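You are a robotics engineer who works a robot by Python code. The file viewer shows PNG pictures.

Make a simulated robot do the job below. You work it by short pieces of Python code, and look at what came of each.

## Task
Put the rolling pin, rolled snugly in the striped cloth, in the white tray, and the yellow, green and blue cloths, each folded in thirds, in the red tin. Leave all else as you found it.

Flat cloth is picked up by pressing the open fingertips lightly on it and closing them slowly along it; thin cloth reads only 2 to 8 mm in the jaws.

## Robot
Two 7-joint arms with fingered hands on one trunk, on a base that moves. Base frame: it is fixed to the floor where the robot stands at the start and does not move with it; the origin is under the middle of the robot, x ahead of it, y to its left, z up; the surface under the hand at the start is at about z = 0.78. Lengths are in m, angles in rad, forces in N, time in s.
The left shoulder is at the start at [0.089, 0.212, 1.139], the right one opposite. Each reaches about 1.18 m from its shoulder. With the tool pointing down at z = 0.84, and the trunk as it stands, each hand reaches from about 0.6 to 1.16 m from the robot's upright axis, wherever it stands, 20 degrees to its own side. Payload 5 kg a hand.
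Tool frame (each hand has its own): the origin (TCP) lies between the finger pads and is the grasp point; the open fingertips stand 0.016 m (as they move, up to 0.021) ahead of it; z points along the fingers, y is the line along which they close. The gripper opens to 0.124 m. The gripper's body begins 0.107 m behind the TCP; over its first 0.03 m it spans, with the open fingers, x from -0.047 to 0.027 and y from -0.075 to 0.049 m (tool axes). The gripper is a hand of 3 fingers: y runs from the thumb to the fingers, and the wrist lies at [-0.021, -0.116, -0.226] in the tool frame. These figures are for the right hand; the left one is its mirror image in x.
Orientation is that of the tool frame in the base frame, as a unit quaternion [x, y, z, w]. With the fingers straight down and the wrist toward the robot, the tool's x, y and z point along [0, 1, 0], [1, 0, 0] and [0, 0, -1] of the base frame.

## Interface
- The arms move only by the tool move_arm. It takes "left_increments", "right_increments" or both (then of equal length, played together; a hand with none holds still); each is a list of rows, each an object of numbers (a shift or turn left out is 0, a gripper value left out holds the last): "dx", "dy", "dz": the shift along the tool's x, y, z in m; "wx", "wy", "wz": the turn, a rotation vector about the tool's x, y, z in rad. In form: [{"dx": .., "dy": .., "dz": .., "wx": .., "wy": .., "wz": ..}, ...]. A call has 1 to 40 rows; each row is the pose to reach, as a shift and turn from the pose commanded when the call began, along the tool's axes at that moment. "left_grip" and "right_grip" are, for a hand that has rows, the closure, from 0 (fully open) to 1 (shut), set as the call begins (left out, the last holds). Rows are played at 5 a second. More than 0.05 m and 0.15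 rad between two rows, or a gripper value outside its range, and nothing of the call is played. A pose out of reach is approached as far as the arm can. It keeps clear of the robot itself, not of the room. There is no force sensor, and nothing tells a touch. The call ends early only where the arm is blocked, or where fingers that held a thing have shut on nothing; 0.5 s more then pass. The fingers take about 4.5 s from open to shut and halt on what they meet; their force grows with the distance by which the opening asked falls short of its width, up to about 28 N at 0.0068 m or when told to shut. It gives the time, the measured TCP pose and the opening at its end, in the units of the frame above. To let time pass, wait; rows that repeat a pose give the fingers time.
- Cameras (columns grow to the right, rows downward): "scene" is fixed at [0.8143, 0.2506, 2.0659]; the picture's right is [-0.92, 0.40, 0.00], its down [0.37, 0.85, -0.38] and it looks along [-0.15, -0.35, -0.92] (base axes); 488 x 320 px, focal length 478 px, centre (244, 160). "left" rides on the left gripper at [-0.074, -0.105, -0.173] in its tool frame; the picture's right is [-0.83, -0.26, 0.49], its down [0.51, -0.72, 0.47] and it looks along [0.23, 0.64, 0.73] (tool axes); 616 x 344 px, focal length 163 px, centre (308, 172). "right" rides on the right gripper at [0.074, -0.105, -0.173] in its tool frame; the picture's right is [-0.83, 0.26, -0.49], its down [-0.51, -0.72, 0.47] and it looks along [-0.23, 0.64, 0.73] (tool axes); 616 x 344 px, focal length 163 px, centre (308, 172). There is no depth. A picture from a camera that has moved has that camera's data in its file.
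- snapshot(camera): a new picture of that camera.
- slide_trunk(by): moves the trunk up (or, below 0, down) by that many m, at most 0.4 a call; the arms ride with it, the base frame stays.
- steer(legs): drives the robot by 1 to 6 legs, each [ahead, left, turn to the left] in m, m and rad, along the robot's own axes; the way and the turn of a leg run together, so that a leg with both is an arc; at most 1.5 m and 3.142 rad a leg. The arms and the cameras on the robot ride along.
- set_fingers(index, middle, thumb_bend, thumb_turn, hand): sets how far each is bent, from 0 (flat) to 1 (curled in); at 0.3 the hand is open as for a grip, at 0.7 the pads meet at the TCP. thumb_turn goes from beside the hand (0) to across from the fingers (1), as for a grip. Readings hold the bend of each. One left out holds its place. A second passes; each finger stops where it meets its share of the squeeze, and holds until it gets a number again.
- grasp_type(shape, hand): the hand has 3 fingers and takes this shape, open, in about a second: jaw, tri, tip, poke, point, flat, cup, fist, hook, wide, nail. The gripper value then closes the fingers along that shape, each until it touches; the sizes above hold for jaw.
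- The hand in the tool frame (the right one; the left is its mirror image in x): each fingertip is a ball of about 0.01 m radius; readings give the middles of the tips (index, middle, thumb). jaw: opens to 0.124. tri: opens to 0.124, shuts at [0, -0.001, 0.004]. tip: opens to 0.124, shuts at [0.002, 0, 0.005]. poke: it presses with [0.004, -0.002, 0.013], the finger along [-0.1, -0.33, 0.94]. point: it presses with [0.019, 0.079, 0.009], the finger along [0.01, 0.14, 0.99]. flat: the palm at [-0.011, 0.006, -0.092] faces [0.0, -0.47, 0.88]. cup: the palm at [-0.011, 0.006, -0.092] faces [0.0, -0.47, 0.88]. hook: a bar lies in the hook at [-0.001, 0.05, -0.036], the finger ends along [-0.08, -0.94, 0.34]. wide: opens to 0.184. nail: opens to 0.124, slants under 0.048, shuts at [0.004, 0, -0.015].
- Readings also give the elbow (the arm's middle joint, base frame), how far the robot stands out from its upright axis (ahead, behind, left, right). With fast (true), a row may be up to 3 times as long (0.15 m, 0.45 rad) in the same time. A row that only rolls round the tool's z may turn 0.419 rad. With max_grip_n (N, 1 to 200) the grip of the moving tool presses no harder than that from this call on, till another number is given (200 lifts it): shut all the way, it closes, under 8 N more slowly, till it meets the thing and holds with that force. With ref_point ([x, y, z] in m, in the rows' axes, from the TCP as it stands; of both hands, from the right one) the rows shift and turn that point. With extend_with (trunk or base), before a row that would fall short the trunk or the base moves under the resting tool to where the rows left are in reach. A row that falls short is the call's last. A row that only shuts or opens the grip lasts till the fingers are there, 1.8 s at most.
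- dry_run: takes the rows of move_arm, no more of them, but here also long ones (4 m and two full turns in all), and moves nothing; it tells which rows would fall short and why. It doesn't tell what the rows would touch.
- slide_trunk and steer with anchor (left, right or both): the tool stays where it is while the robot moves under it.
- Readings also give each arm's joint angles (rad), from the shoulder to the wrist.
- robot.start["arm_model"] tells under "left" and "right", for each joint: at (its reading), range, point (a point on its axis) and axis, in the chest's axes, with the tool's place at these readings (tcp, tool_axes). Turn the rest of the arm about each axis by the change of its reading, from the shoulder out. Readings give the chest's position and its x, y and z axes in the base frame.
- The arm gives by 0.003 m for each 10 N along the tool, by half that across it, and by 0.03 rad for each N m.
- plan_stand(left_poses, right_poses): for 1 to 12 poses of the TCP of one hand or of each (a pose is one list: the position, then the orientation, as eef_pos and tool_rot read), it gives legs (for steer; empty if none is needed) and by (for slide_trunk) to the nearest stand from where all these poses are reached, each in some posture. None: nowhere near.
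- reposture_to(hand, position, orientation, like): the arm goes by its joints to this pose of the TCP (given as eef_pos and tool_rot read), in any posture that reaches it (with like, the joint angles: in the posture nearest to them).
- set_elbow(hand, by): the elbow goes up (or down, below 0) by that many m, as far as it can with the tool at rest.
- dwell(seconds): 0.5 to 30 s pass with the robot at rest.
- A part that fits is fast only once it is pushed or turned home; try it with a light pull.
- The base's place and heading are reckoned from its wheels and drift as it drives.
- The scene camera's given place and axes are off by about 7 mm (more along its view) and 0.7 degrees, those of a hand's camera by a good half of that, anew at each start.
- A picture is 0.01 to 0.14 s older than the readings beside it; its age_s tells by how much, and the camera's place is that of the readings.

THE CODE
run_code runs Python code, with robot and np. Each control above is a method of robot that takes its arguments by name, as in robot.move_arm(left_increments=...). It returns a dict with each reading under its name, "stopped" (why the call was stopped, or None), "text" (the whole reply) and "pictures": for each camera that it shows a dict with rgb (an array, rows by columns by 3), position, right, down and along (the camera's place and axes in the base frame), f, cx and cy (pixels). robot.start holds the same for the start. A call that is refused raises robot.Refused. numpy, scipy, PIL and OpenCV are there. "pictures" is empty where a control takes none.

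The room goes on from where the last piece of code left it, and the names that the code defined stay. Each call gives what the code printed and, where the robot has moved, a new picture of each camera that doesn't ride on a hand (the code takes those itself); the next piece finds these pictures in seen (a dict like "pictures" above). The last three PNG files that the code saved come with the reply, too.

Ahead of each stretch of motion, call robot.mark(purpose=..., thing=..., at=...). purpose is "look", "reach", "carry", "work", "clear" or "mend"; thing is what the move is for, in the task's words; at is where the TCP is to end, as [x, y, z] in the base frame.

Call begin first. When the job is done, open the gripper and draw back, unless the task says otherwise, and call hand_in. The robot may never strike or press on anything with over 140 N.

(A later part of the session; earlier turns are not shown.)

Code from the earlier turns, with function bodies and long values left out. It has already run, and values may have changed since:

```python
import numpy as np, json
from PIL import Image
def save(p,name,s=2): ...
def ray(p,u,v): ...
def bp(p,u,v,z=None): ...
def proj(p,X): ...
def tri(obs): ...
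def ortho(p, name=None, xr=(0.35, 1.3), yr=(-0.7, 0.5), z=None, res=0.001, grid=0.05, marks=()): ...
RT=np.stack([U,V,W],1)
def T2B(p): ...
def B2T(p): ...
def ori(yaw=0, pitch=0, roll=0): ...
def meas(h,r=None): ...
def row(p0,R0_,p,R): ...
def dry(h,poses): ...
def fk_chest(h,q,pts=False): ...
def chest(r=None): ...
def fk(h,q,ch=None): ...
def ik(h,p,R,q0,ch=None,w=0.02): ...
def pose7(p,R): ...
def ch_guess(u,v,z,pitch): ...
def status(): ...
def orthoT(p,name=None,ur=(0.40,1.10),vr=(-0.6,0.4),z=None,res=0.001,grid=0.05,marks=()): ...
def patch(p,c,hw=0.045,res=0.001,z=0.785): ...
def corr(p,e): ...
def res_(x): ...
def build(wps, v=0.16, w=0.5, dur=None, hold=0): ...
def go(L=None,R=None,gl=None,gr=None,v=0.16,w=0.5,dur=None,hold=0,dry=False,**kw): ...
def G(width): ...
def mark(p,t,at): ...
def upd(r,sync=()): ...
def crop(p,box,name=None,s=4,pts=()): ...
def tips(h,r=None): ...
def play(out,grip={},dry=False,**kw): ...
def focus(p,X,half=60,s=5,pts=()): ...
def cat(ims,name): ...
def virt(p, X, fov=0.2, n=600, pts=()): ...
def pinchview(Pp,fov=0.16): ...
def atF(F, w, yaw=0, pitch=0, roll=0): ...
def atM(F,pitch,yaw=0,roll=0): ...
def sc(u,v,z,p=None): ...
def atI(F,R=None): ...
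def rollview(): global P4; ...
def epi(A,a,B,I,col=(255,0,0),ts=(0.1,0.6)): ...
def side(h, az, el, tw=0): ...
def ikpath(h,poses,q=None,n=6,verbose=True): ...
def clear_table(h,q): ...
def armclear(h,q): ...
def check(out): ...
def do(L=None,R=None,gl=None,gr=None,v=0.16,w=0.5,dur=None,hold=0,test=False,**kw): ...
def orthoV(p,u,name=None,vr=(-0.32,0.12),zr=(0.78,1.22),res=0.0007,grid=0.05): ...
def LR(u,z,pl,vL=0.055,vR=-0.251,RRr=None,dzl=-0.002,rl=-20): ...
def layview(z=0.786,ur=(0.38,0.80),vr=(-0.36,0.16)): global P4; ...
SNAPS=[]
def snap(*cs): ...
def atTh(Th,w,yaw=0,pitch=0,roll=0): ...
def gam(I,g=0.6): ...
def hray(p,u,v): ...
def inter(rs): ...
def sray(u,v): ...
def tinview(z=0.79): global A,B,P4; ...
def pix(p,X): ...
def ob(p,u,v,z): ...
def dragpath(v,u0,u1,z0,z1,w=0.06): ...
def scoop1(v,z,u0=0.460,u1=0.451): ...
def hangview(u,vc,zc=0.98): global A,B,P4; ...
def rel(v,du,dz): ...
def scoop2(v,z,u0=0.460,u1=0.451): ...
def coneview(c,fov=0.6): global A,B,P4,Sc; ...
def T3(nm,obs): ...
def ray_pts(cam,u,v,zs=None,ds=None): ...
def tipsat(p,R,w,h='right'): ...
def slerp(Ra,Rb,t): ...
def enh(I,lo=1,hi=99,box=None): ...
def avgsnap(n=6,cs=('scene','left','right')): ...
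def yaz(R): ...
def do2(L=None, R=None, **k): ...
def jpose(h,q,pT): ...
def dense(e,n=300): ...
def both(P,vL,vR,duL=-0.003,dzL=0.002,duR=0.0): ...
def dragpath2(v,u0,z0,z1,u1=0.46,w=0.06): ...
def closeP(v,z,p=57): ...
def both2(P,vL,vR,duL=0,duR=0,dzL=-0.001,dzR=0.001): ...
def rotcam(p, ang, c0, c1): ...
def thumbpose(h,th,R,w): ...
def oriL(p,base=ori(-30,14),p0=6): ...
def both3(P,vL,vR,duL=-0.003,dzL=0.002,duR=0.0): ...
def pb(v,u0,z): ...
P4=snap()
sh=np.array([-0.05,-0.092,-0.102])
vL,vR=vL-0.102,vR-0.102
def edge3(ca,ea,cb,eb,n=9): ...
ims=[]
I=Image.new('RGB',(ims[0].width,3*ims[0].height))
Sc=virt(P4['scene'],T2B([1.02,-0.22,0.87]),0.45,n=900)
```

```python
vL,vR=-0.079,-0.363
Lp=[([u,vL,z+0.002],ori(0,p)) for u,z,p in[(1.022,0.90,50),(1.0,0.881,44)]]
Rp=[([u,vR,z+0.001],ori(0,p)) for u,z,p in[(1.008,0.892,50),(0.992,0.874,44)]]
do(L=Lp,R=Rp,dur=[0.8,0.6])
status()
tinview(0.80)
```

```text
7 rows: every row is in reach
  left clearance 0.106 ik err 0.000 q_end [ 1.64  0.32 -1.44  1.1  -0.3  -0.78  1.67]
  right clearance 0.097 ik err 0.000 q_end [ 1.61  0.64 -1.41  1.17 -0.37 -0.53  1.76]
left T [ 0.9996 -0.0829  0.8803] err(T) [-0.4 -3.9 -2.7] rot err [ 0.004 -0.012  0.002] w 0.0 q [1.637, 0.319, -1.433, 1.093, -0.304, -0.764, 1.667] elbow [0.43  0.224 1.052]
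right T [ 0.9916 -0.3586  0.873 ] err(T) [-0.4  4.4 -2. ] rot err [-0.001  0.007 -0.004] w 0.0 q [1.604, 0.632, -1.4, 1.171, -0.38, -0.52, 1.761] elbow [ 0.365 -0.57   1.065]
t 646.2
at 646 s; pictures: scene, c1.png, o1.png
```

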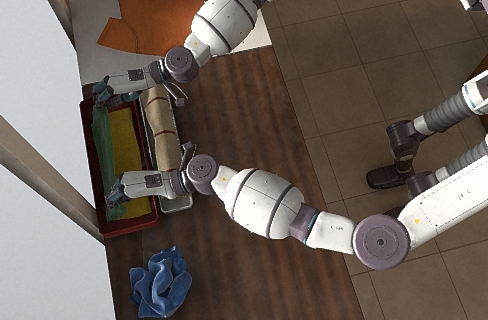

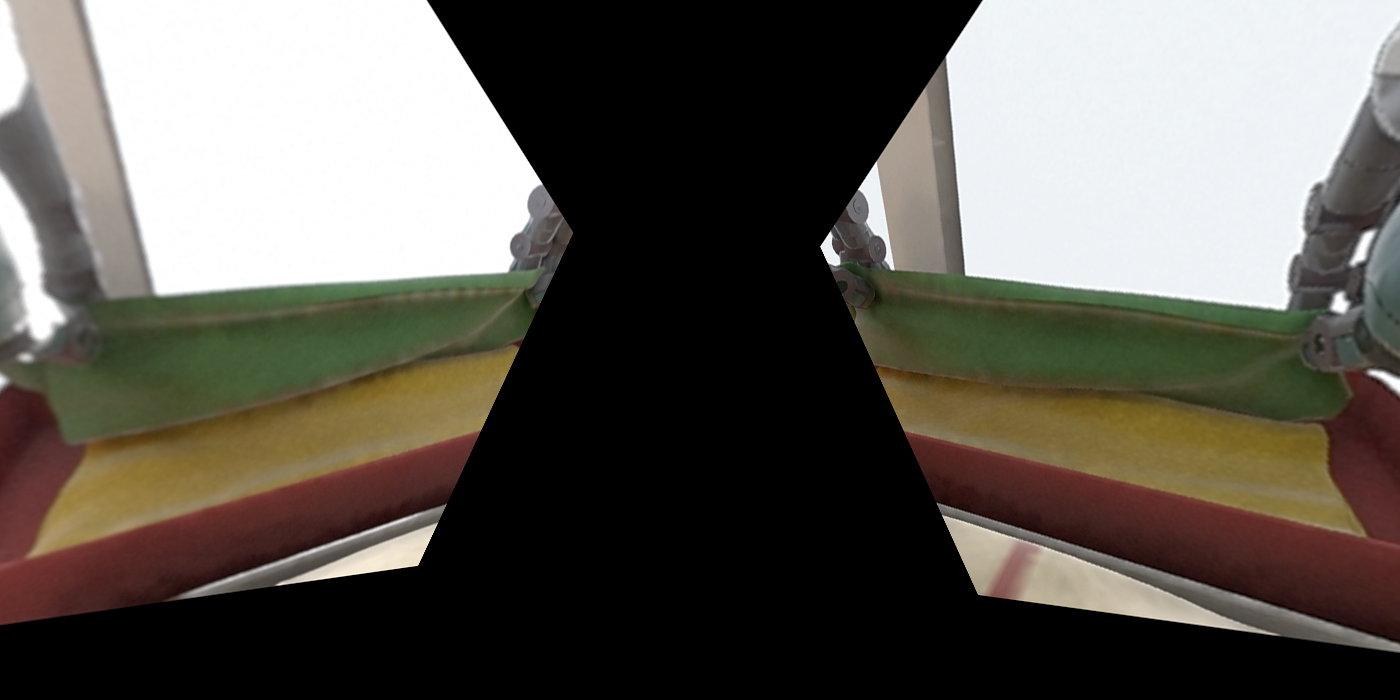

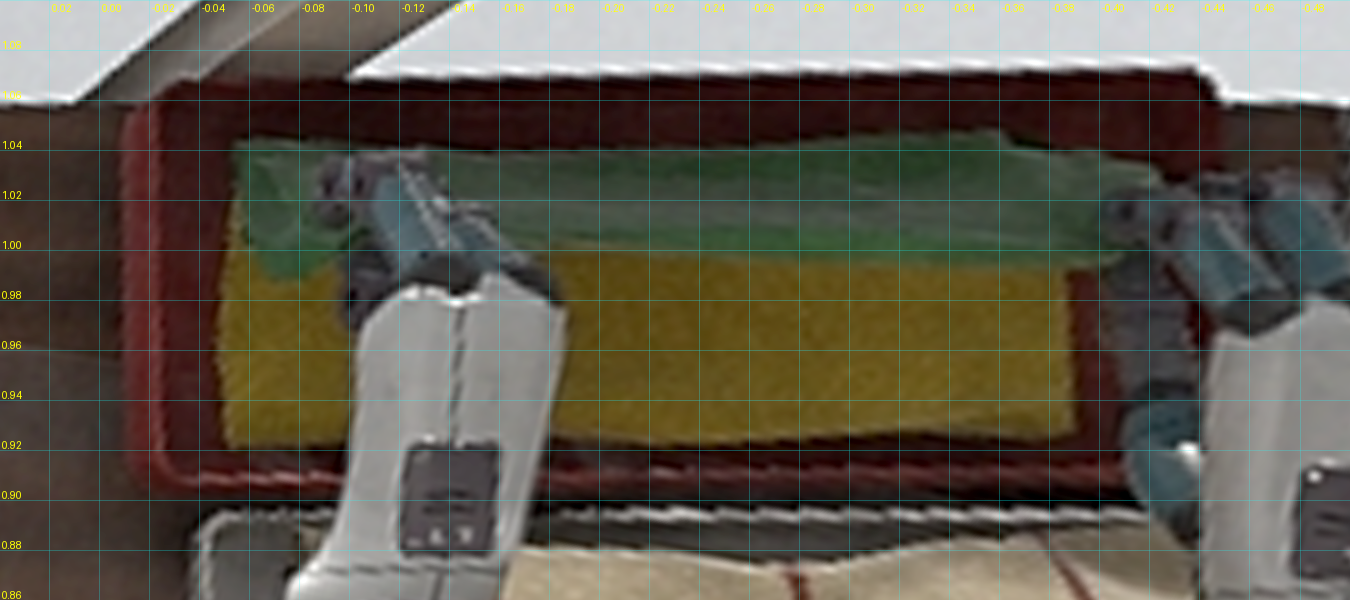

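```python
Lp=[([u,vL,z+0.002],ori(0,p)) for u,z,p in[(0.974,0.853,32),(0.965,0.821,14)]]
Rp=[([u,vR,z+0.001],ori(0,p)) for u,z,p in[(0.970,0.85,32),(0.964,0.821,14)]]
do(L=Lp,R=Rp,dur=[0.7,0.8])
status()
tinview(0.80)
orthoT(P4['left'],'o2.png',ur=(0.86,1.10),vr=(-0.46,0.0),z=0.805,res=0.0005,grid=0.02)
orthoT(P4['right'],'o3.png',ur=(0.86,1.10),vr=(-0.46,0.0),z=0.805,res=0.0005,grid=0.02)
cat([gam(Image.open('o2.png'),0.7),gam(Image.open('o3.png'),0.7)],'c2.png');Image.open('c1.png').save('c1.png');Image.open('o1.png').save('o1.png')
```

```text
8 rows: every row is in reach
  left clearance 0.118 ik err 0.000 q_end [ 1.74  0.28 -1.48  0.99  0.54 -0.83  1.09]
  right clearance 0.110 ik err 0.000 q_end [ 1.89  0.57 -1.8   1.05  0.83 -0.54  1.03]
left T [ 0.9649 -0.0829  0.8209] err(T) [-0.1 -3.9 -2.1] rot err [ 0.002 -0.007 -0.002] w 0.0 q [1.745, 0.274, -1.501, 0.984, 0.553, -0.819, 1.108] elbow [0.452 0.202 1.096]
right T [ 0.9634 -0.3584  0.8203] err(T) [-0.6  4.6 -1.7] rot err [ 0.003  0.005 -0.006] w 0.0 q [1.937, 0.553, -1.904, 1.049, 0.855, -0.497, 1.084] elbow [ 0.417 -0.539  1.175]
t 648.4
at 648 s; pictures: scene, c2.png, c1.png, o1.png
```

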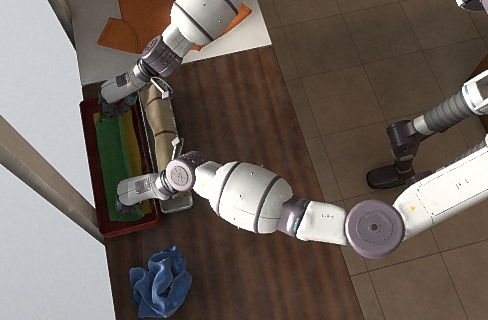

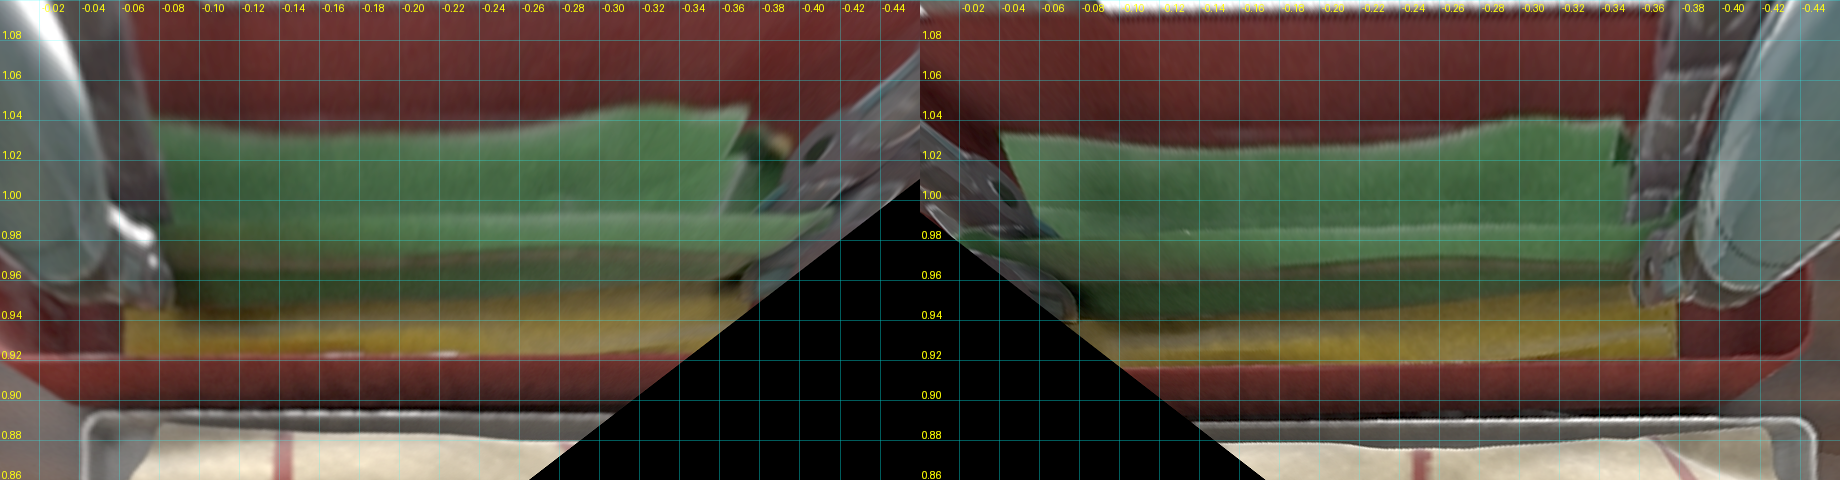

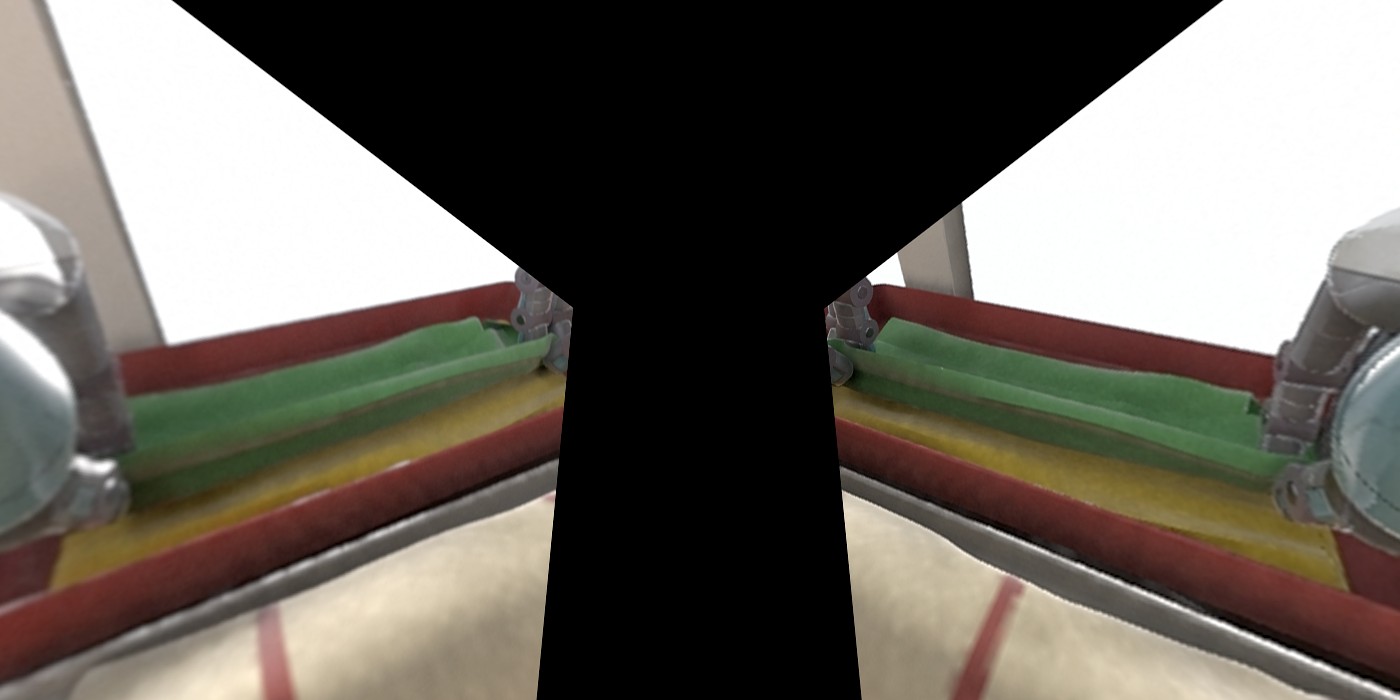

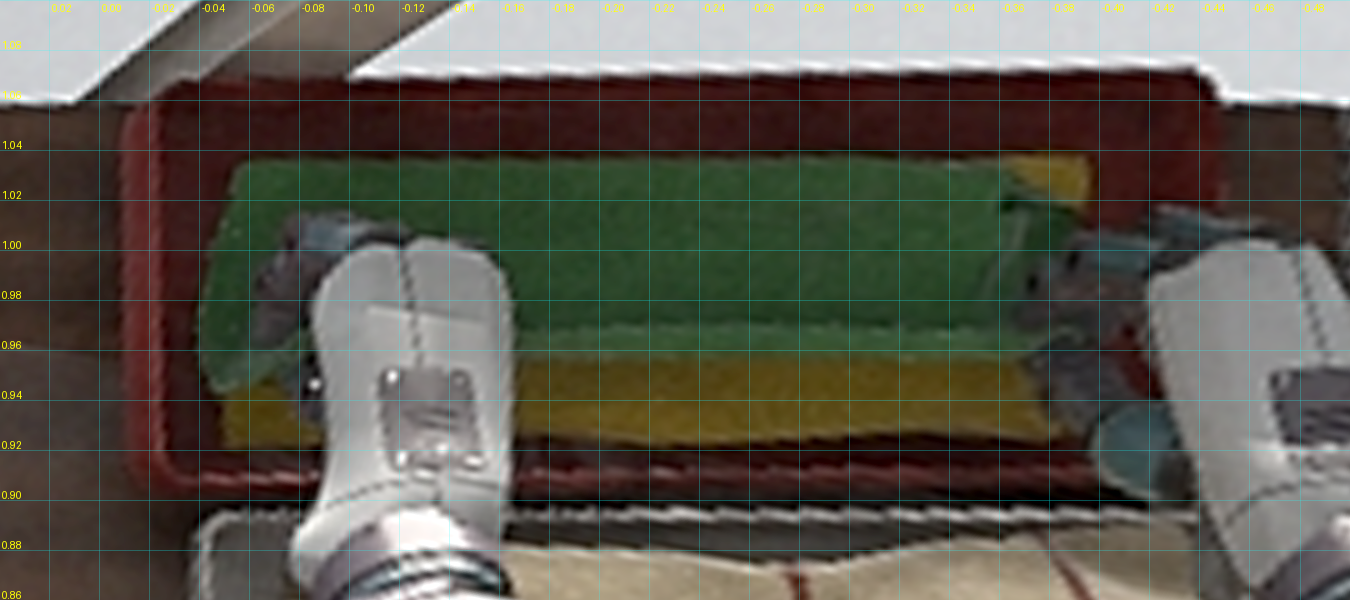

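```python
mark('clear','green cloth',[0.93,-0.04,0.93])
Lp=[([0.964,vL,0.822],ori(0,14)),([0.961,vL+0.027,0.823],ori(0,13)),([0.956,vL+0.031,0.862],ori(0,12)),([0.93,-0.03,0.93],ori(0,12))]
Rp=[([0.963,vR,0.821],ori(0,14)),([0.960,vR-0.027,0.822],ori(0,13)),([0.955,vR-0.031,0.861],ori(0,14)),([0.92,-0.39,0.93],ori(0,20))]
do(L=Lp,R=Rp,dur=[0.6,0.6,0.6,0.7],gl=G(0.02),gr=G(0.02))
status()
tinview(0.80)
orthoT(P4['left'],'o2.png',ur=(0.86,1.10),vr=(-0.46,0.0),z=0.805,res=0.0005,grid=0.02)
orthoT(P4['right'],'o3.png',ur=(0.86,1.10),vr=(-0.46,0.0),z=0.805,res=0.0005,grid=0.02)
cat([gam(Image.open('o2.png'),0.7),gam(Image.open('o3.png'),0.7)],'c2.png');Image.open('c1.png').save('c1.png');Image.open('o1.png').save('o1.png')
```

```text
13 rows: every row is in reach
  left clearance 0.156 ik err 0.000 q_end [ 1.85  0.46 -1.47  1.26  0.69 -0.99  1.04]
  right clearance 0.155 ik err 0.000 q_end [ 2.04  0.77 -1.84  1.39  0.66 -0.62  1.21]
left T [ 0.9313 -0.03    0.926 ] err(T) [ 1.3  0.  -4. ] rot err [ 0.007 -0.005 -0.   ] w 0.0201 q [1.843, 0.454, -1.463, 1.253, 0.691, -0.986, 1.035] elbow [0.44  0.285 1.148]
right T [ 0.9199 -0.3881  0.9281] err(T) [-0.1  1.9 -1.9] rot err [ 0.005 -0.    -0.004] w 0.0211 q [2.033, 0.764, -1.838, 1.382, 0.663, -0.623, 1.208] elbow [ 0.364 -0.622  1.22 ]
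t 652.2
at 652 s; pictures: scene, c2.png, c1.png, o1.png
```

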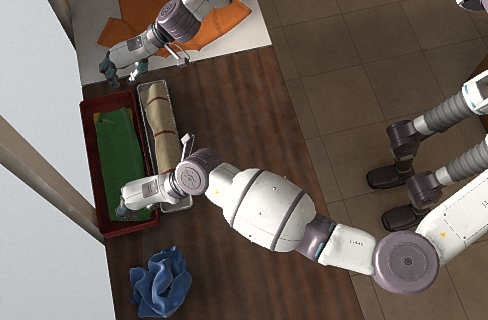

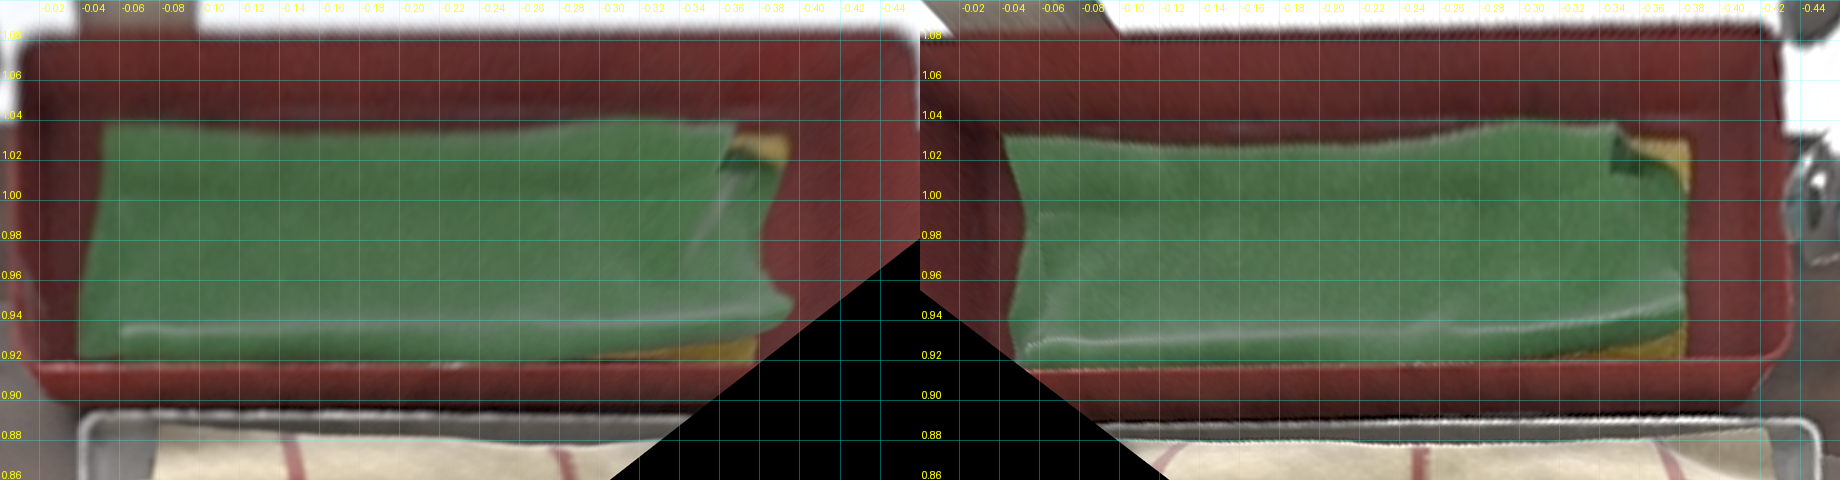

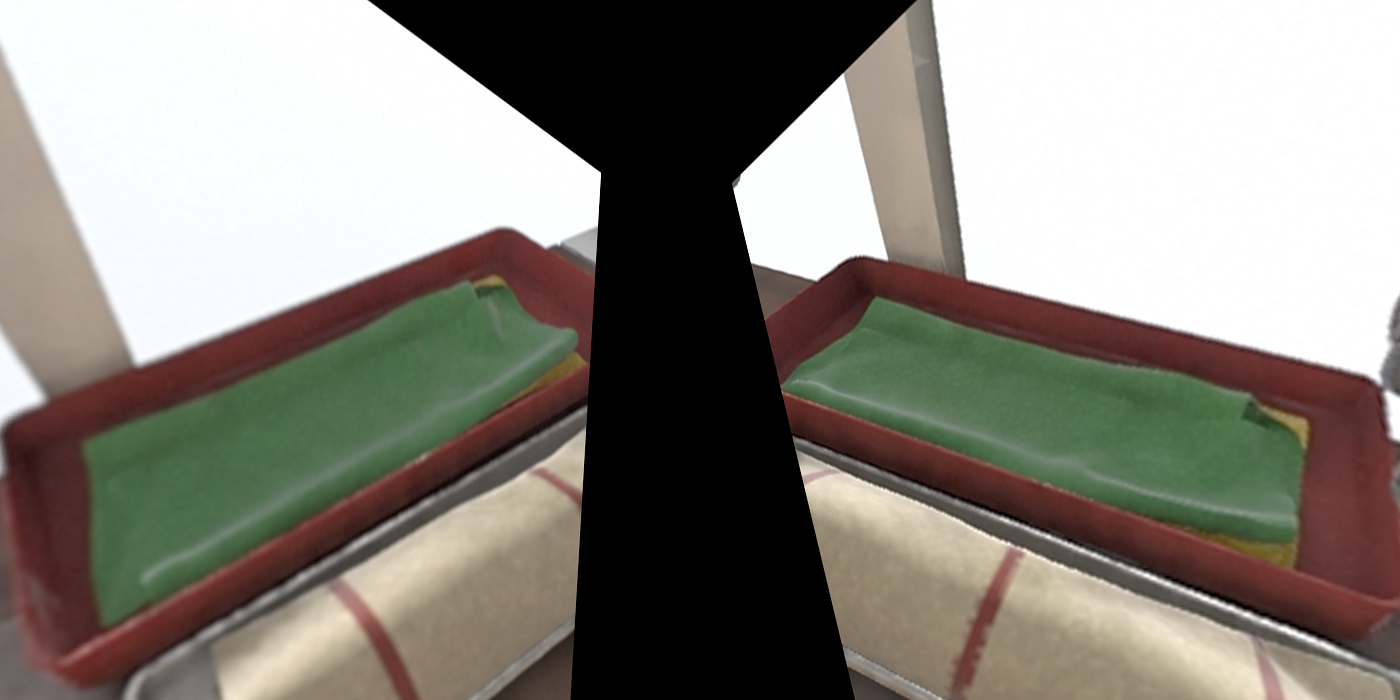

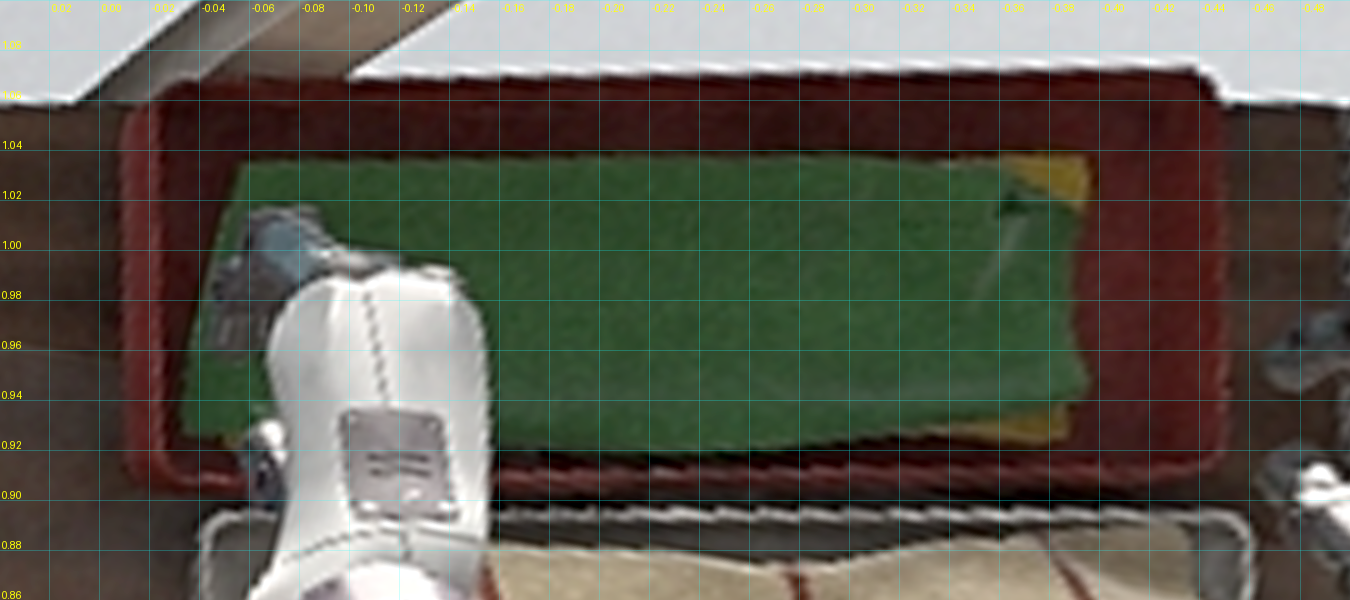

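```python
cB=T2B([0.93,0.14,0.81])
# average of many scene pictures for less grain
acc=[];
for t,o in SNAPS[-40:]:
    if 'scene' in o: acc.append(o['scene']['rgb'].astype(float))
med=np.median(np.array(acc),0).astype(np.uint8)
ps=dict(P4['scene']);ps['rgb']=med
gam(orthoT(ps,None,ur=(0.82,1.04),vr=(0.02,0.27),z=0.80,res=0.00025,grid=0.02),0.6).save('o1.png')
cat([gam(virt(P4['left'],cB,0.26,n=700),0.6),gam(virt(P4['right'],cB,0.26,n=700),0.6)],'c1.png')
# best earlier hand-camera views of the heap
best=[]
for i,(t,o) in enumerate(SNAPS):
    for c in ('left','right'):
        if c in o:
            uv,w=proj(o[c],cB)
            if w>0.05 and 30<uv[0]<586 and 30<uv[1]<314: best.append((round(float(np.linalg.norm(np.array(o[c]['position'])-cB)),3),i,c,round(t),np.round(B2T(o[c]['position']),2).tolist()))
best.sort();print(*best[:25],sep='\n')
```

```text
(0.328, 22, 'left', 255, [0.79, -0.12, 0.95])
(0.332, 24, 'left', 260, [0.79, -0.13, 0.95])
(0.338, 46, 'left', 358, [0.79, -0.13, 0.95])
(0.347, 129, 'left', 648, [0.82, -0.15, 0.96])
(0.381, 130, 'left', 652, [0.79, -0.1, 1.07])
(0.382, 2, 'left', 191, [0.62, 0.02, 1.01])
(0.394, 0, 'left', 184, [0.62, 0.03, 1.03])
(0.398, 15, 'left', 234, [0.61, -0.03, 0.97])
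(0.403, 16, 'left', 237, [0.61, -0.04, 0.98])
(0.404, 47, 'left', 363, [0.78, -0.09, 1.11])
(0.412, 12, 'left', 227, [0.6, -0.02, 1.0])
(0.415, 48, 'left', 366, [0.59, 0.24, 1.03])
(0.427, 29, 'left', 283, [0.58, -0.03, 0.99])
(0.428, 73, 'left', 459, [0.61, -0.02, 1.05])
(0.433, 14, 'left', 233, [0.59, -0.03, 1.01])
(0.434, 26, 'left', 267, [0.76, -0.11, 1.12])
(0.436, 37, 'left', 313, [0.59, -0.0, 1.05])
(0.446, 49, 'left', 369, [0.57, 0.34, 0.97])
(0.459, 17, 'left', 239, [0.58, -0.04, 1.04])
(0.472, 32, 'left', 293, [0.55, -0.07, 0.99])
(0.484, 13, 'left', 230, [0.49, -0.03, 0.91])
(0.485, 89, 'left', 514, [0.58, 0.1, 1.14])
(0.49, 88, 'left', 512, [0.57, 0.1, 1.14])
(0.494, 33, 'left', 294, [0.51, -0.05, 0.99])
(0.495, 74, 'left', 462, [0.47, -0.02, 0.91])
at 652 s; pictures: o1.png, c1.png
```

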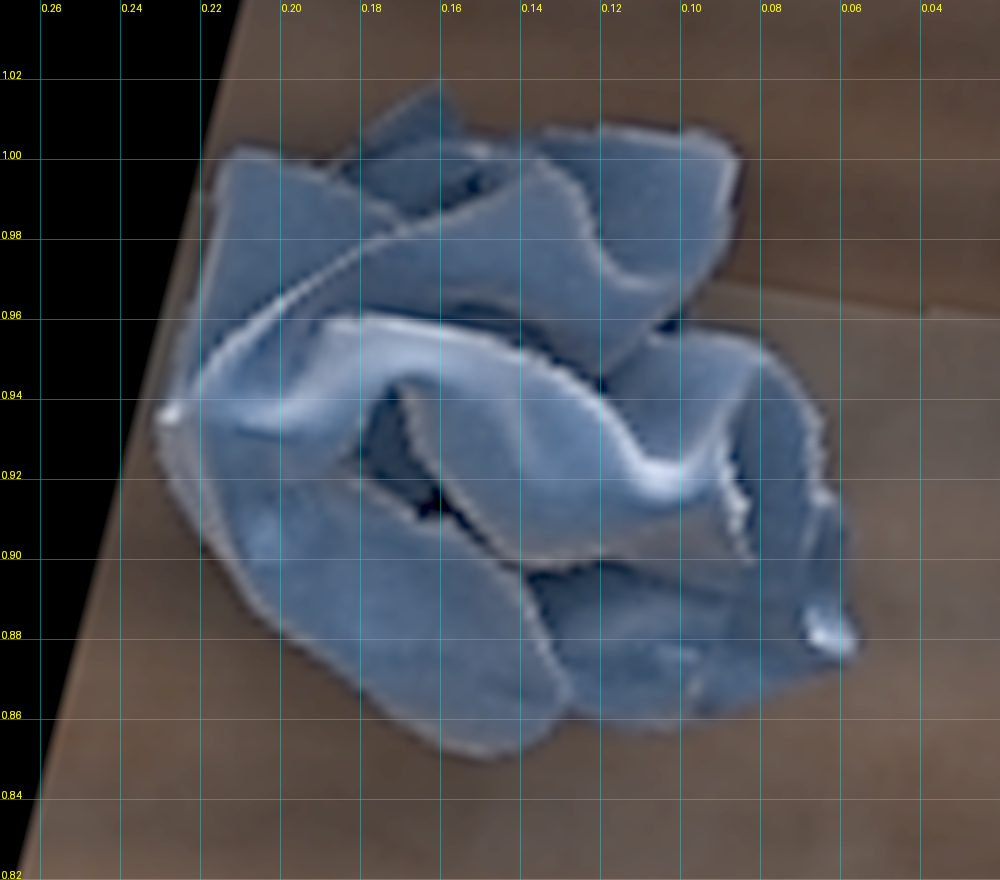

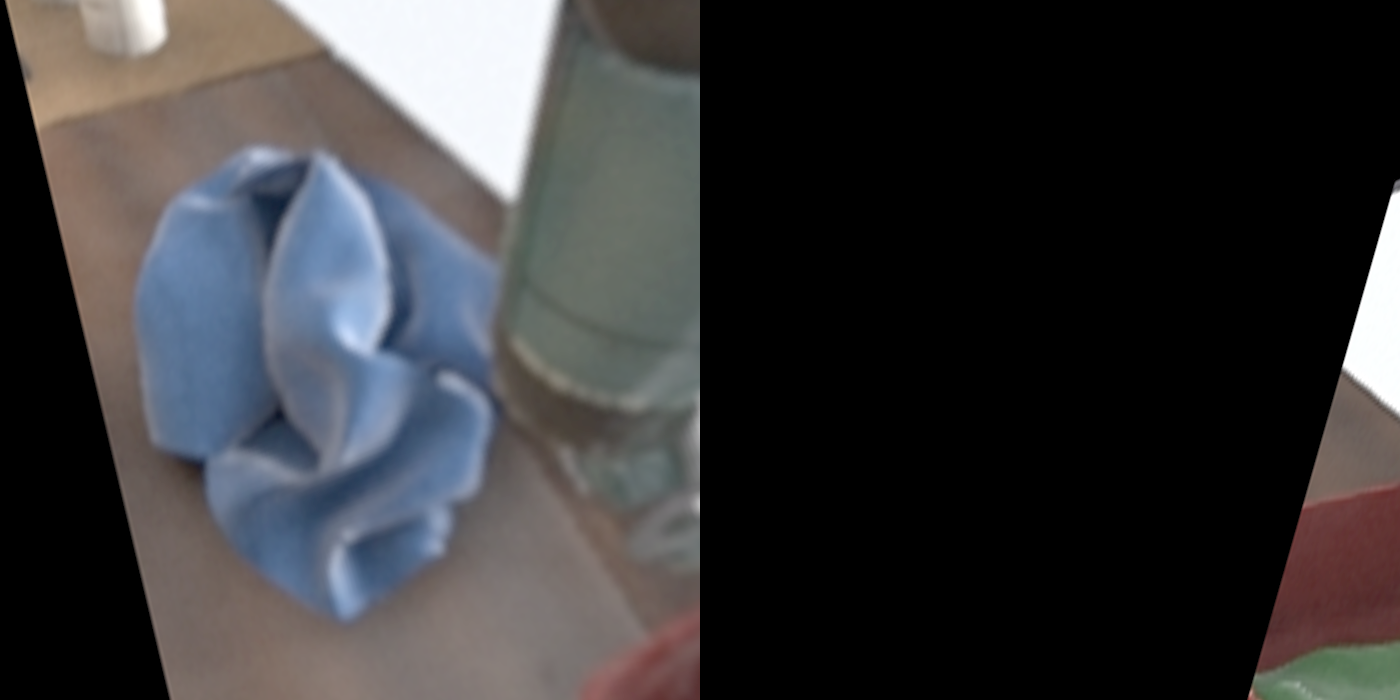

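```python
ims=[gam(virt(SNAPS[i][1]['left'],cB,0.24,n=500),0.6) for i in (22,46,129,2,0,47,48,49)]
I=Image.new('RGB',(2000,1000))
for k,m in enumerate(ims): I.paste(m,((k%4)*500,(k//4)*500))
I.save('c1.png')
far=[b for b in best if b[2]=='right' or b[4][1]>0.15]
print(*far[:20],sep='\n')
```

```text
(0.415, 48, 'left', 366, [0.59, 0.24, 1.03])
(0.446, 49, 'left', 369, [0.57, 0.34, 0.97])
(0.507, 62, 'left', 416, [0.73, 0.19, 1.28])
(0.511, 73, 'right', 459, [0.6, -0.17, 1.05])
(0.52, 87, 'left', 509, [0.55, 0.2, 1.16])
(0.522, 12, 'right', 227, [0.6, -0.19, 1.05])
(0.522, 56, 'right', 392, [0.52, -0.07, 1.05])
(0.522, 57, 'right', 396, [0.52, -0.07, 1.05])
(0.523, 37, 'right', 313, [0.59, -0.18, 1.05])
(0.547, 54, 'right', 389, [0.49, -0.11, 1.01])
(0.547, 55, 'right', 389, [0.49, -0.11, 1.01])
(0.553, 95, 'right', 537, [0.65, -0.11, 1.21])
(0.562, 13, 'right', 230, [0.48, -0.18, 0.92])
(0.572, 94, 'right', 535, [0.6, -0.09, 1.21])
(0.573, 110, 'right', 583, [0.53, 0.03, 1.2])
(0.577, 74, 'right', 462, [0.45, -0.17, 0.91])
(0.579, 111, 'right', 588, [0.57, -0.09, 1.2])
(0.58, 106, 'right', 572, [0.53, 0.04, 1.22])
(0.583, 105, 'right', 569, [0.52, 0.08, 1.22])
(0.583, 112, 'right', 591, [0.56, -0.08, 1.2])
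at 652 s; pictures: c1.png
```

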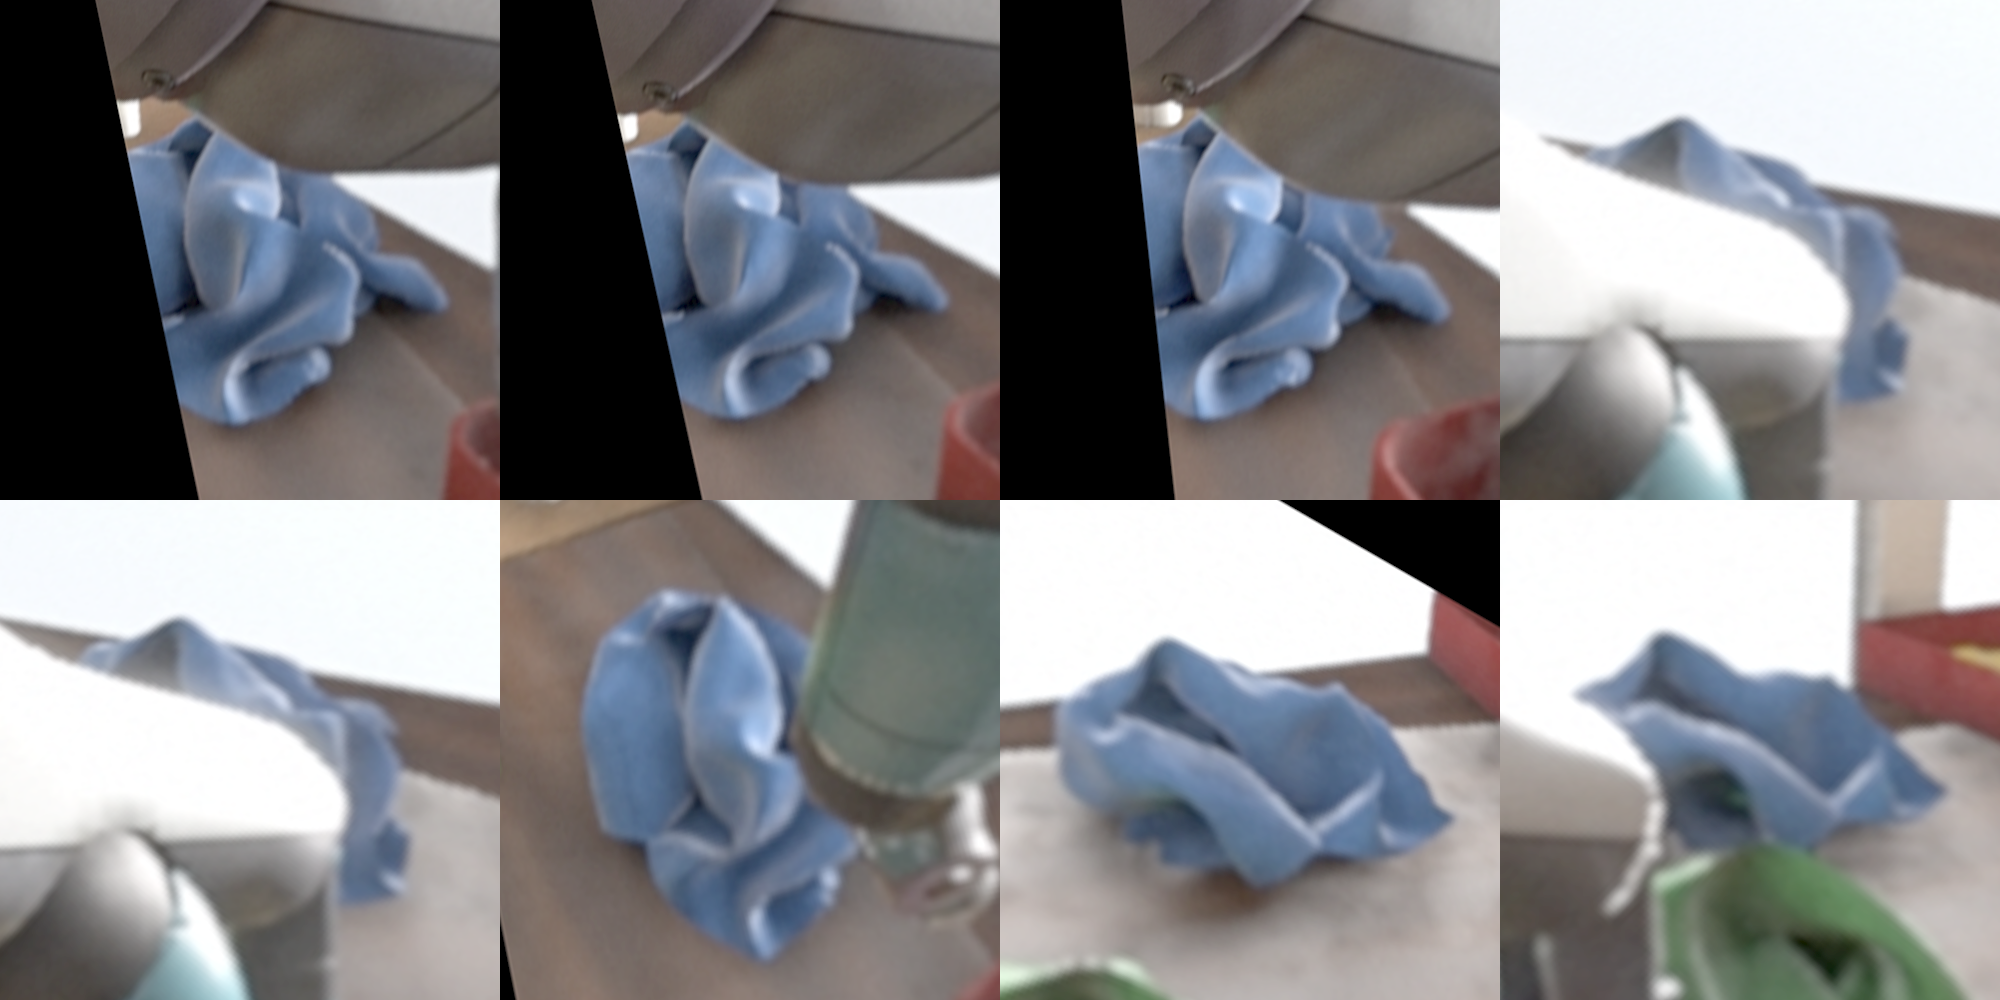

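```python
import linecache
ks=[k for k in linecache.cache if not k.endswith('.py')]
print(len(ks),ks[:3],ks[-3:])
def toolpose(h,p):
    p=p.get('raw',p)
    s=-1 if h=='left' else 1
    Ct=np.array([[-0.83,0.26*s,-0.49*s],[-0.51*s,-0.72,0.47],[-0.23*s,0.64,0.73]]).T
    Cb=np.array([p['right'],p['down'],p['along']]).T
    U,_,Vt=np.linalg.svd(Cb@np.linalg.inv(Ct));R=U@Vt
    return B2T(np.array(p['position'])-R@np.array([0.074*s,-0.105,-0.173])),RT.T@R
for i in list(range(48,74))+list(range(86,114)):
    t,o=SNAPS[i];s='%d t%.0f '%(i,t)
    for h in('left','right'):
        if h in o:
            p,R=toolpose(h,o[h]);z=R[:,2];y=R[:,1]
            s+=' | %s %s az %.0f el %.0f y %s'%(h[0],np.round(p,3),np.degrees(np.arctan2(z[1],z[0])),np.degrees(np.arcsin(z[2])),np.round(y,1))
    print(s)
```

```text
281 ['code0', 'code1', 'code2'] ['code278', 'code279', 'code280']
48 t366  | l [0.685 0.309 0.849] az 179 el -87 y [ 1.  -0.  -0.1] | r [ 0.7  -0.29  1.04] az 24 el -70 y [0.9 0.4 0.3]
49 t369  | l [0.696 0.325 0.798] az -45 el -88 y [ 0.8 -0.7  0. ] | r [ 0.699 -0.29   1.041] az 24 el -70 y [0.9 0.4 0.3]
50 t372  | l [0.422 0.277 0.784] az -3 el -68 y [ 0.9 -0.   0.4] | r [ 0.699 -0.29   1.04 ] az 24 el -70 y [0.9 0.4 0.3]
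51 t377  | l [0.438 0.275 0.789] az -2 el -38 y [ 0.6 -0.   0.8] | r [ 0.699 -0.29   1.04 ] az 24 el -70 y [0.9 0.4 0.3]
52 t378  | l [0.471 0.273 0.859] az -0 el -44 y [0.7 0.  0.7] | r [ 0.695 -0.285  1.044] az 26 el -68 y [0.8 0.4 0.4]
53 t383  | l [0.693 0.073 1.417] az 45 el -65 y [0.6 0.6 0.4] | r [ 0.61 -0.15  1.11] az 60 el -0 y [ 0.9 -0.5 -0. ]
54 t389  | l [0.693 0.072 1.418] az 45 el -65 y [0.6 0.6 0.4] | r [ 0.678 -0.022  1.063] az 55 el 38 y [ 0.8 -0.6 -0. ]
55 t389  | l [0.693 0.072 1.418] az 45 el -65 y [0.6 0.6 0.4] | r [ 0.678 -0.022  1.063] az 55 el 38 y [ 0.8 -0.6 -0. ]
56 t392  | l [0.693 0.072 1.418] az 45 el -65 y [0.6 0.6 0.4] | r [0.708 0.019 1.104] az 55 el 38 y [ 0.8 -0.6 -0. ]
57 t396  | l [0.693 0.072 1.418] az 45 el -65 y [0.6 0.6 0.4] | r [0.708 0.02  1.103] az 55 el 38 y [ 0.8 -0.6 -0. ]
58 t399  | l [0.702 0.242 1.257] az -0 el -55 y [0.8 0.  0.6] | r [ 0.7   -0.034  1.239] az 65 el -15 y [ 0.9 -0.4 -0. ]
59 t405  | l [0.642 0.141 1.167] az -45 el -20 y [ 0.7  0.7 -0. ] | r [ 0.73 -0.1   1.42] az -22 el -55 y [ 0.8 -0.1  0.6]
60 t405  | l [0.642 0.141 1.167] az -45 el -20 y [ 0.7  0.7 -0. ] | r [ 0.73 -0.1   1.42] az -22 el -55 y [ 0.8 -0.1  0.6]
61 t414  | l [0.662 0.102 1.157] az -57 el -18 y [ 0.8  0.5 -0. ] | r [ 0.76  -0.079  1.43 ] az 42 el -30 y [-0.7  0.3 -0.6]
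62 t416  | l [0.816 0.014 1.182] az -98 el -8 y [ 1.  -0.1 -0. ] | r [ 0.76  -0.079  1.43 ] az 42 el -30 y [-0.7  0.3 -0.6]
63 t419  | l [ 0.805 -0.082  1.174] az -107 el -6 y [ 1.  -0.3 -0. ] | r [ 0.76  -0.079  1.43 ] az 42 el -30 y [-0.7  0.3 -0.6]
64 t422  | l [ 0.805 -0.082  1.174] az -107 el -6 y [ 1.  -0.3 -0. ] | r [ 0.76  -0.079  1.43 ] az 42 el -30 y [-0.7  0.3 -0.6]
65 t426  | l [0.763 0.137 1.326] az -26 el -46 y [0.8 0.2 0.6] | r [ 0.756 -0.1    1.35 ] az 12 el -42 y [0.1 0.9 0.3]
66 t432  | l [0.744 0.102 1.417] az 16 el -59 y [ 0.9 -0.   0.5] | r [ 0.65  -0.111  1.169] az 50 el -15 y [ 0.8 -0.6  0.2]
67 t436  | l [0.729 0.087 1.423] az -42 el -62 y [ 0.5 -0.7  0.5] | r [ 0.705 -0.074  1.165] az 90 el -6 y [ 1.  0. -0.]
68 t439  | l [0.729 0.087 1.423] az -42 el -62 y [ 0.5 -0.7  0.5] | r [0.698 0.047 1.155] az 96 el -4 y [ 1.   0.1 -0. ]
69 t443  | l [0.729 0.087 1.423] az -42 el -62 y [ 0.5 -0.7  0.5] | r [0.703 0.048 1.155] az 96 el -4 y [ 1.   0.1 -0. ]
70 t449  | l [0.599 0.043 1.16 ] az -1 el -84 y [ 1.  -0.   0.1] | r [ 0.599 -0.224  1.161] az 1 el -84 y [1.  0.  0.1]
71 t452  | l [0.499 0.052 1.128] az -180 el -81 y [ 1.  -0.  -0.2] | r [ 0.5   -0.232  1.129] az 178 el -81 y [ 1.  -0.  -0.2]
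72 t457  | l [0.638 0.056 0.972] az 0 el -88 y [ 1. -0.  0.] | r [ 0.639 -0.236  0.972] az 6 el -87 y [ 1. -0.  0.]
73 t459  | l [0.744 0.05  0.895] az -0 el -80 y [ 1.  -0.   0.2] | r [ 0.735 -0.24   0.896] az 1 el -80 y [ 1.  -0.   0.2]
86 t505  | l [0.657 0.102 1.147] az -62 el -15 y [ 0.9  0.5 -0. ] | r [ 0.721 -0.072  1.41 ] az 0 el -62 y [ 0.9 -0.   0.5]
87 t509  | l [0.689 0.043 1.115] az -79 el 8 y [ 1.   0.2 -0. ] | r [ 0.761 -0.06   1.41 ] az 81 el -62 y [0.2 0.9 0.5]
88 t512  | l [ 0.703 -0.06   1.117] az -80 el 16 y [ 1.   0.2 -0. ] | r [ 0.761 -0.06   1.41 ] az 81 el -62 y [0.2 0.9 0.5]
89 t514  | l [ 0.711 -0.06   1.118] az -80 el 16 y [ 1.   0.2 -0. ] | r [ 0.761 -0.06   1.41 ] az 81 el -62 y [0.2 0.9 0.5]
90 t518  | l [0.723 0.142 1.307] az -52 el -43 y [ 0.8 -0.1  0.6] | r [ 0.731 -0.111  1.32 ] az -8 el -52 y [0.7 0.5 0.5]
91 t525  | l [0.729 0.087 1.422] az -43 el -62 y [ 0.5 -0.7  0.5] | r [ 0.7   -0.09   1.164] az 85 el -8 y [ 1.  -0.1 -0. ]
92 t529  | l [0.684 0.071 1.423] az -91 el -65 y [-0.2 -0.9  0.4] | r [ 0.755 -0.054  1.155] az 106 el -6 y [1.  0.3 0. ]
93 t532  | l [0.684 0.071 1.423] az -91 el -65 y [-0.2 -0.9  0.4] | r [0.719 0.027 1.127] az 84 el -5 y [ 1.  -0.1 -0. ]
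94 t535  | l [0.684 0.071 1.423] az -91 el -65 y [-0.2 -0.9  0.4] | r [0.728 0.059 1.128] az 80 el -5 y [ 1.  -0.2 -0. ]
95 t537  | l [0.684 0.071 1.423] az -91 el -65 y [-0.2 -0.9  0.4] | r [0.73  0.068 1.128] az 98 el -5 y [ 1.   0.1 -0. ]
96 t540  | l [0.684 0.071 1.422] az -91 el -65 y [-0.2 -0.9  0.4] | r [0.714 0.052 1.126] az 76 el -5 y [ 1.  -0.2 -0. ]
97 t543  | l [0.684 0.087 1.383] az -68 el -71 y [ 0.4 -0.9  0.3] | r [ 0.705 -0.045  1.135] az 77 el -29 y [ 1.  -0.2  0.1]
98 t548  | l [0.6   0.053 1.171] az -1 el -84 y [ 1.  -0.   0.1] | r [ 0.6   -0.234  1.17 ] az 1 el -84 y [ 1.  -0.   0.1]
99 t549  | l [0.6   0.053 1.171] az -1 el -84 y [ 1.  -0.   0.1] | r [ 0.6   -0.234  1.17 ] az 1 el -84 y [1.  0.  0.1]
100 t554  | l [0.729 0.082 1.417] az -6 el -64 y [ 0.9 -0.3  0.4] | r [ 0.66 -0.11  1.16] az 62 el -15 y [ 0.9 -0.5 -0. ]
101 t557  | l [0.729 0.082 1.417] az -6 el -64 y [ 0.9 -0.3  0.4] | r [0.628 0.008 1.136] az 40 el -8 y [ 0.6 -0.8 -0. ]
102 t561  | l [0.729 0.082 1.417] az -6 el -64 y [ 0.9 -0.3  0.4] | r [0.682 0.041 1.132] az 24 el -8 y [ 0.4 -0.9 -0. ]
103 t563  | l [0.729 0.082 1.417] az -6 el -64 y [ 0.9 -0.3  0.4] | r [0.668 0.041 1.127] az 24 el -8 y [ 0.4 -0.9 -0. ]
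104 t566  | l [0.729 0.082 1.417] az -6 el -64 y [ 0.9 -0.3  0.4] | r [0.668 0.041 1.127] az 24 el -8 y [ 0.4 -0.9 -0. ]
105 t569  | l [0.729 0.082 1.417] az -6 el -64 y [ 0.9 -0.3  0.4] | r [0.707 0.034 1.123] az 20 el -8 y [ 0.3 -0.9 -0. ]
106 t572  | l [0.729 0.082 1.417] az -6 el -64 y [ 0.9 -0.3  0.4] | r [ 0.719 -0.005  1.122] az 20 el -8 y [ 0.3 -0.9 -0. ]
107 t576  | l [0.729 0.082 1.417] az -6 el -64 y [ 0.9 -0.3  0.4] | r [0.72  0.008 1.122] az 28 el -8 y [ 0.5 -0.9 -0. ]
108 t577  | l [0.719 0.081 1.398] az -5 el -68 y [ 0.9 -0.3  0.4] | r [ 0.7   -0.04   1.135] az 34 el -19 y [ 0.6 -0.8  0.1]
109 t580  | l [0.719 0.081 1.397] az -5 el -68 y [ 0.9 -0.3  0.4] | r [0.651 0.016 1.11 ] az 24 el -8 y [ 0.4 -0.9 -0. ]
110 t583  | l [0.719 0.082 1.397] az -5 el -68 y [ 0.9 -0.3  0.4] | r [0.717 0.003 1.107] az 24 el -8 y [ 0.4 -0.9 -0. ]
111 t588  | l [0.719 0.082 1.397] az -5 el -68 y [ 0.9 -0.3  0.4] | r [0.724 0.024 1.104] az 68 el -8 y [ 0.9 -0.4 -0. ]
112 t591  | l [0.719 0.081 1.397] az -5 el -68 y [ 0.9 -0.3  0.4] | r [0.714 0.03  1.104] az 68 el -8 y [ 0.9 -0.4 -0. ]
113 t595  | l [0.599 0.053 1.17 ] az -32 el -76 y [ 0.8 -0.5  0.2] | r [ 0.6   -0.235  1.17 ] az -1 el -84 y [ 1.  -0.   0.1]
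at 652 s; pictures: none, as the robot has not moved
```

```python
cT=T2B([0.89,0.075,0.80])
V=[virt(SNAPS[130][1]['left'],cT,0.12,n=500),virt(SNAPS[22][1]['left'],cT,0.12,n=500),virt(ps,cT,0.12,n=500),virt(SNAPS[48][1]['left'],cT,0.12,n=500),virt(SNAPS[2][1]['left'],cT,0.12,n=500),virt(SNAPS[47][1]['left'],cT,0.12,n=500)]
I=Image.new('RGB',(1500,1000))
for k,m in enumerate(V): I.paste(gam(m,0.6),((k%3)*500,(k//3)*500))
I.save('c1.png')
```

```text
at 652 s; pictures: c1.png
```

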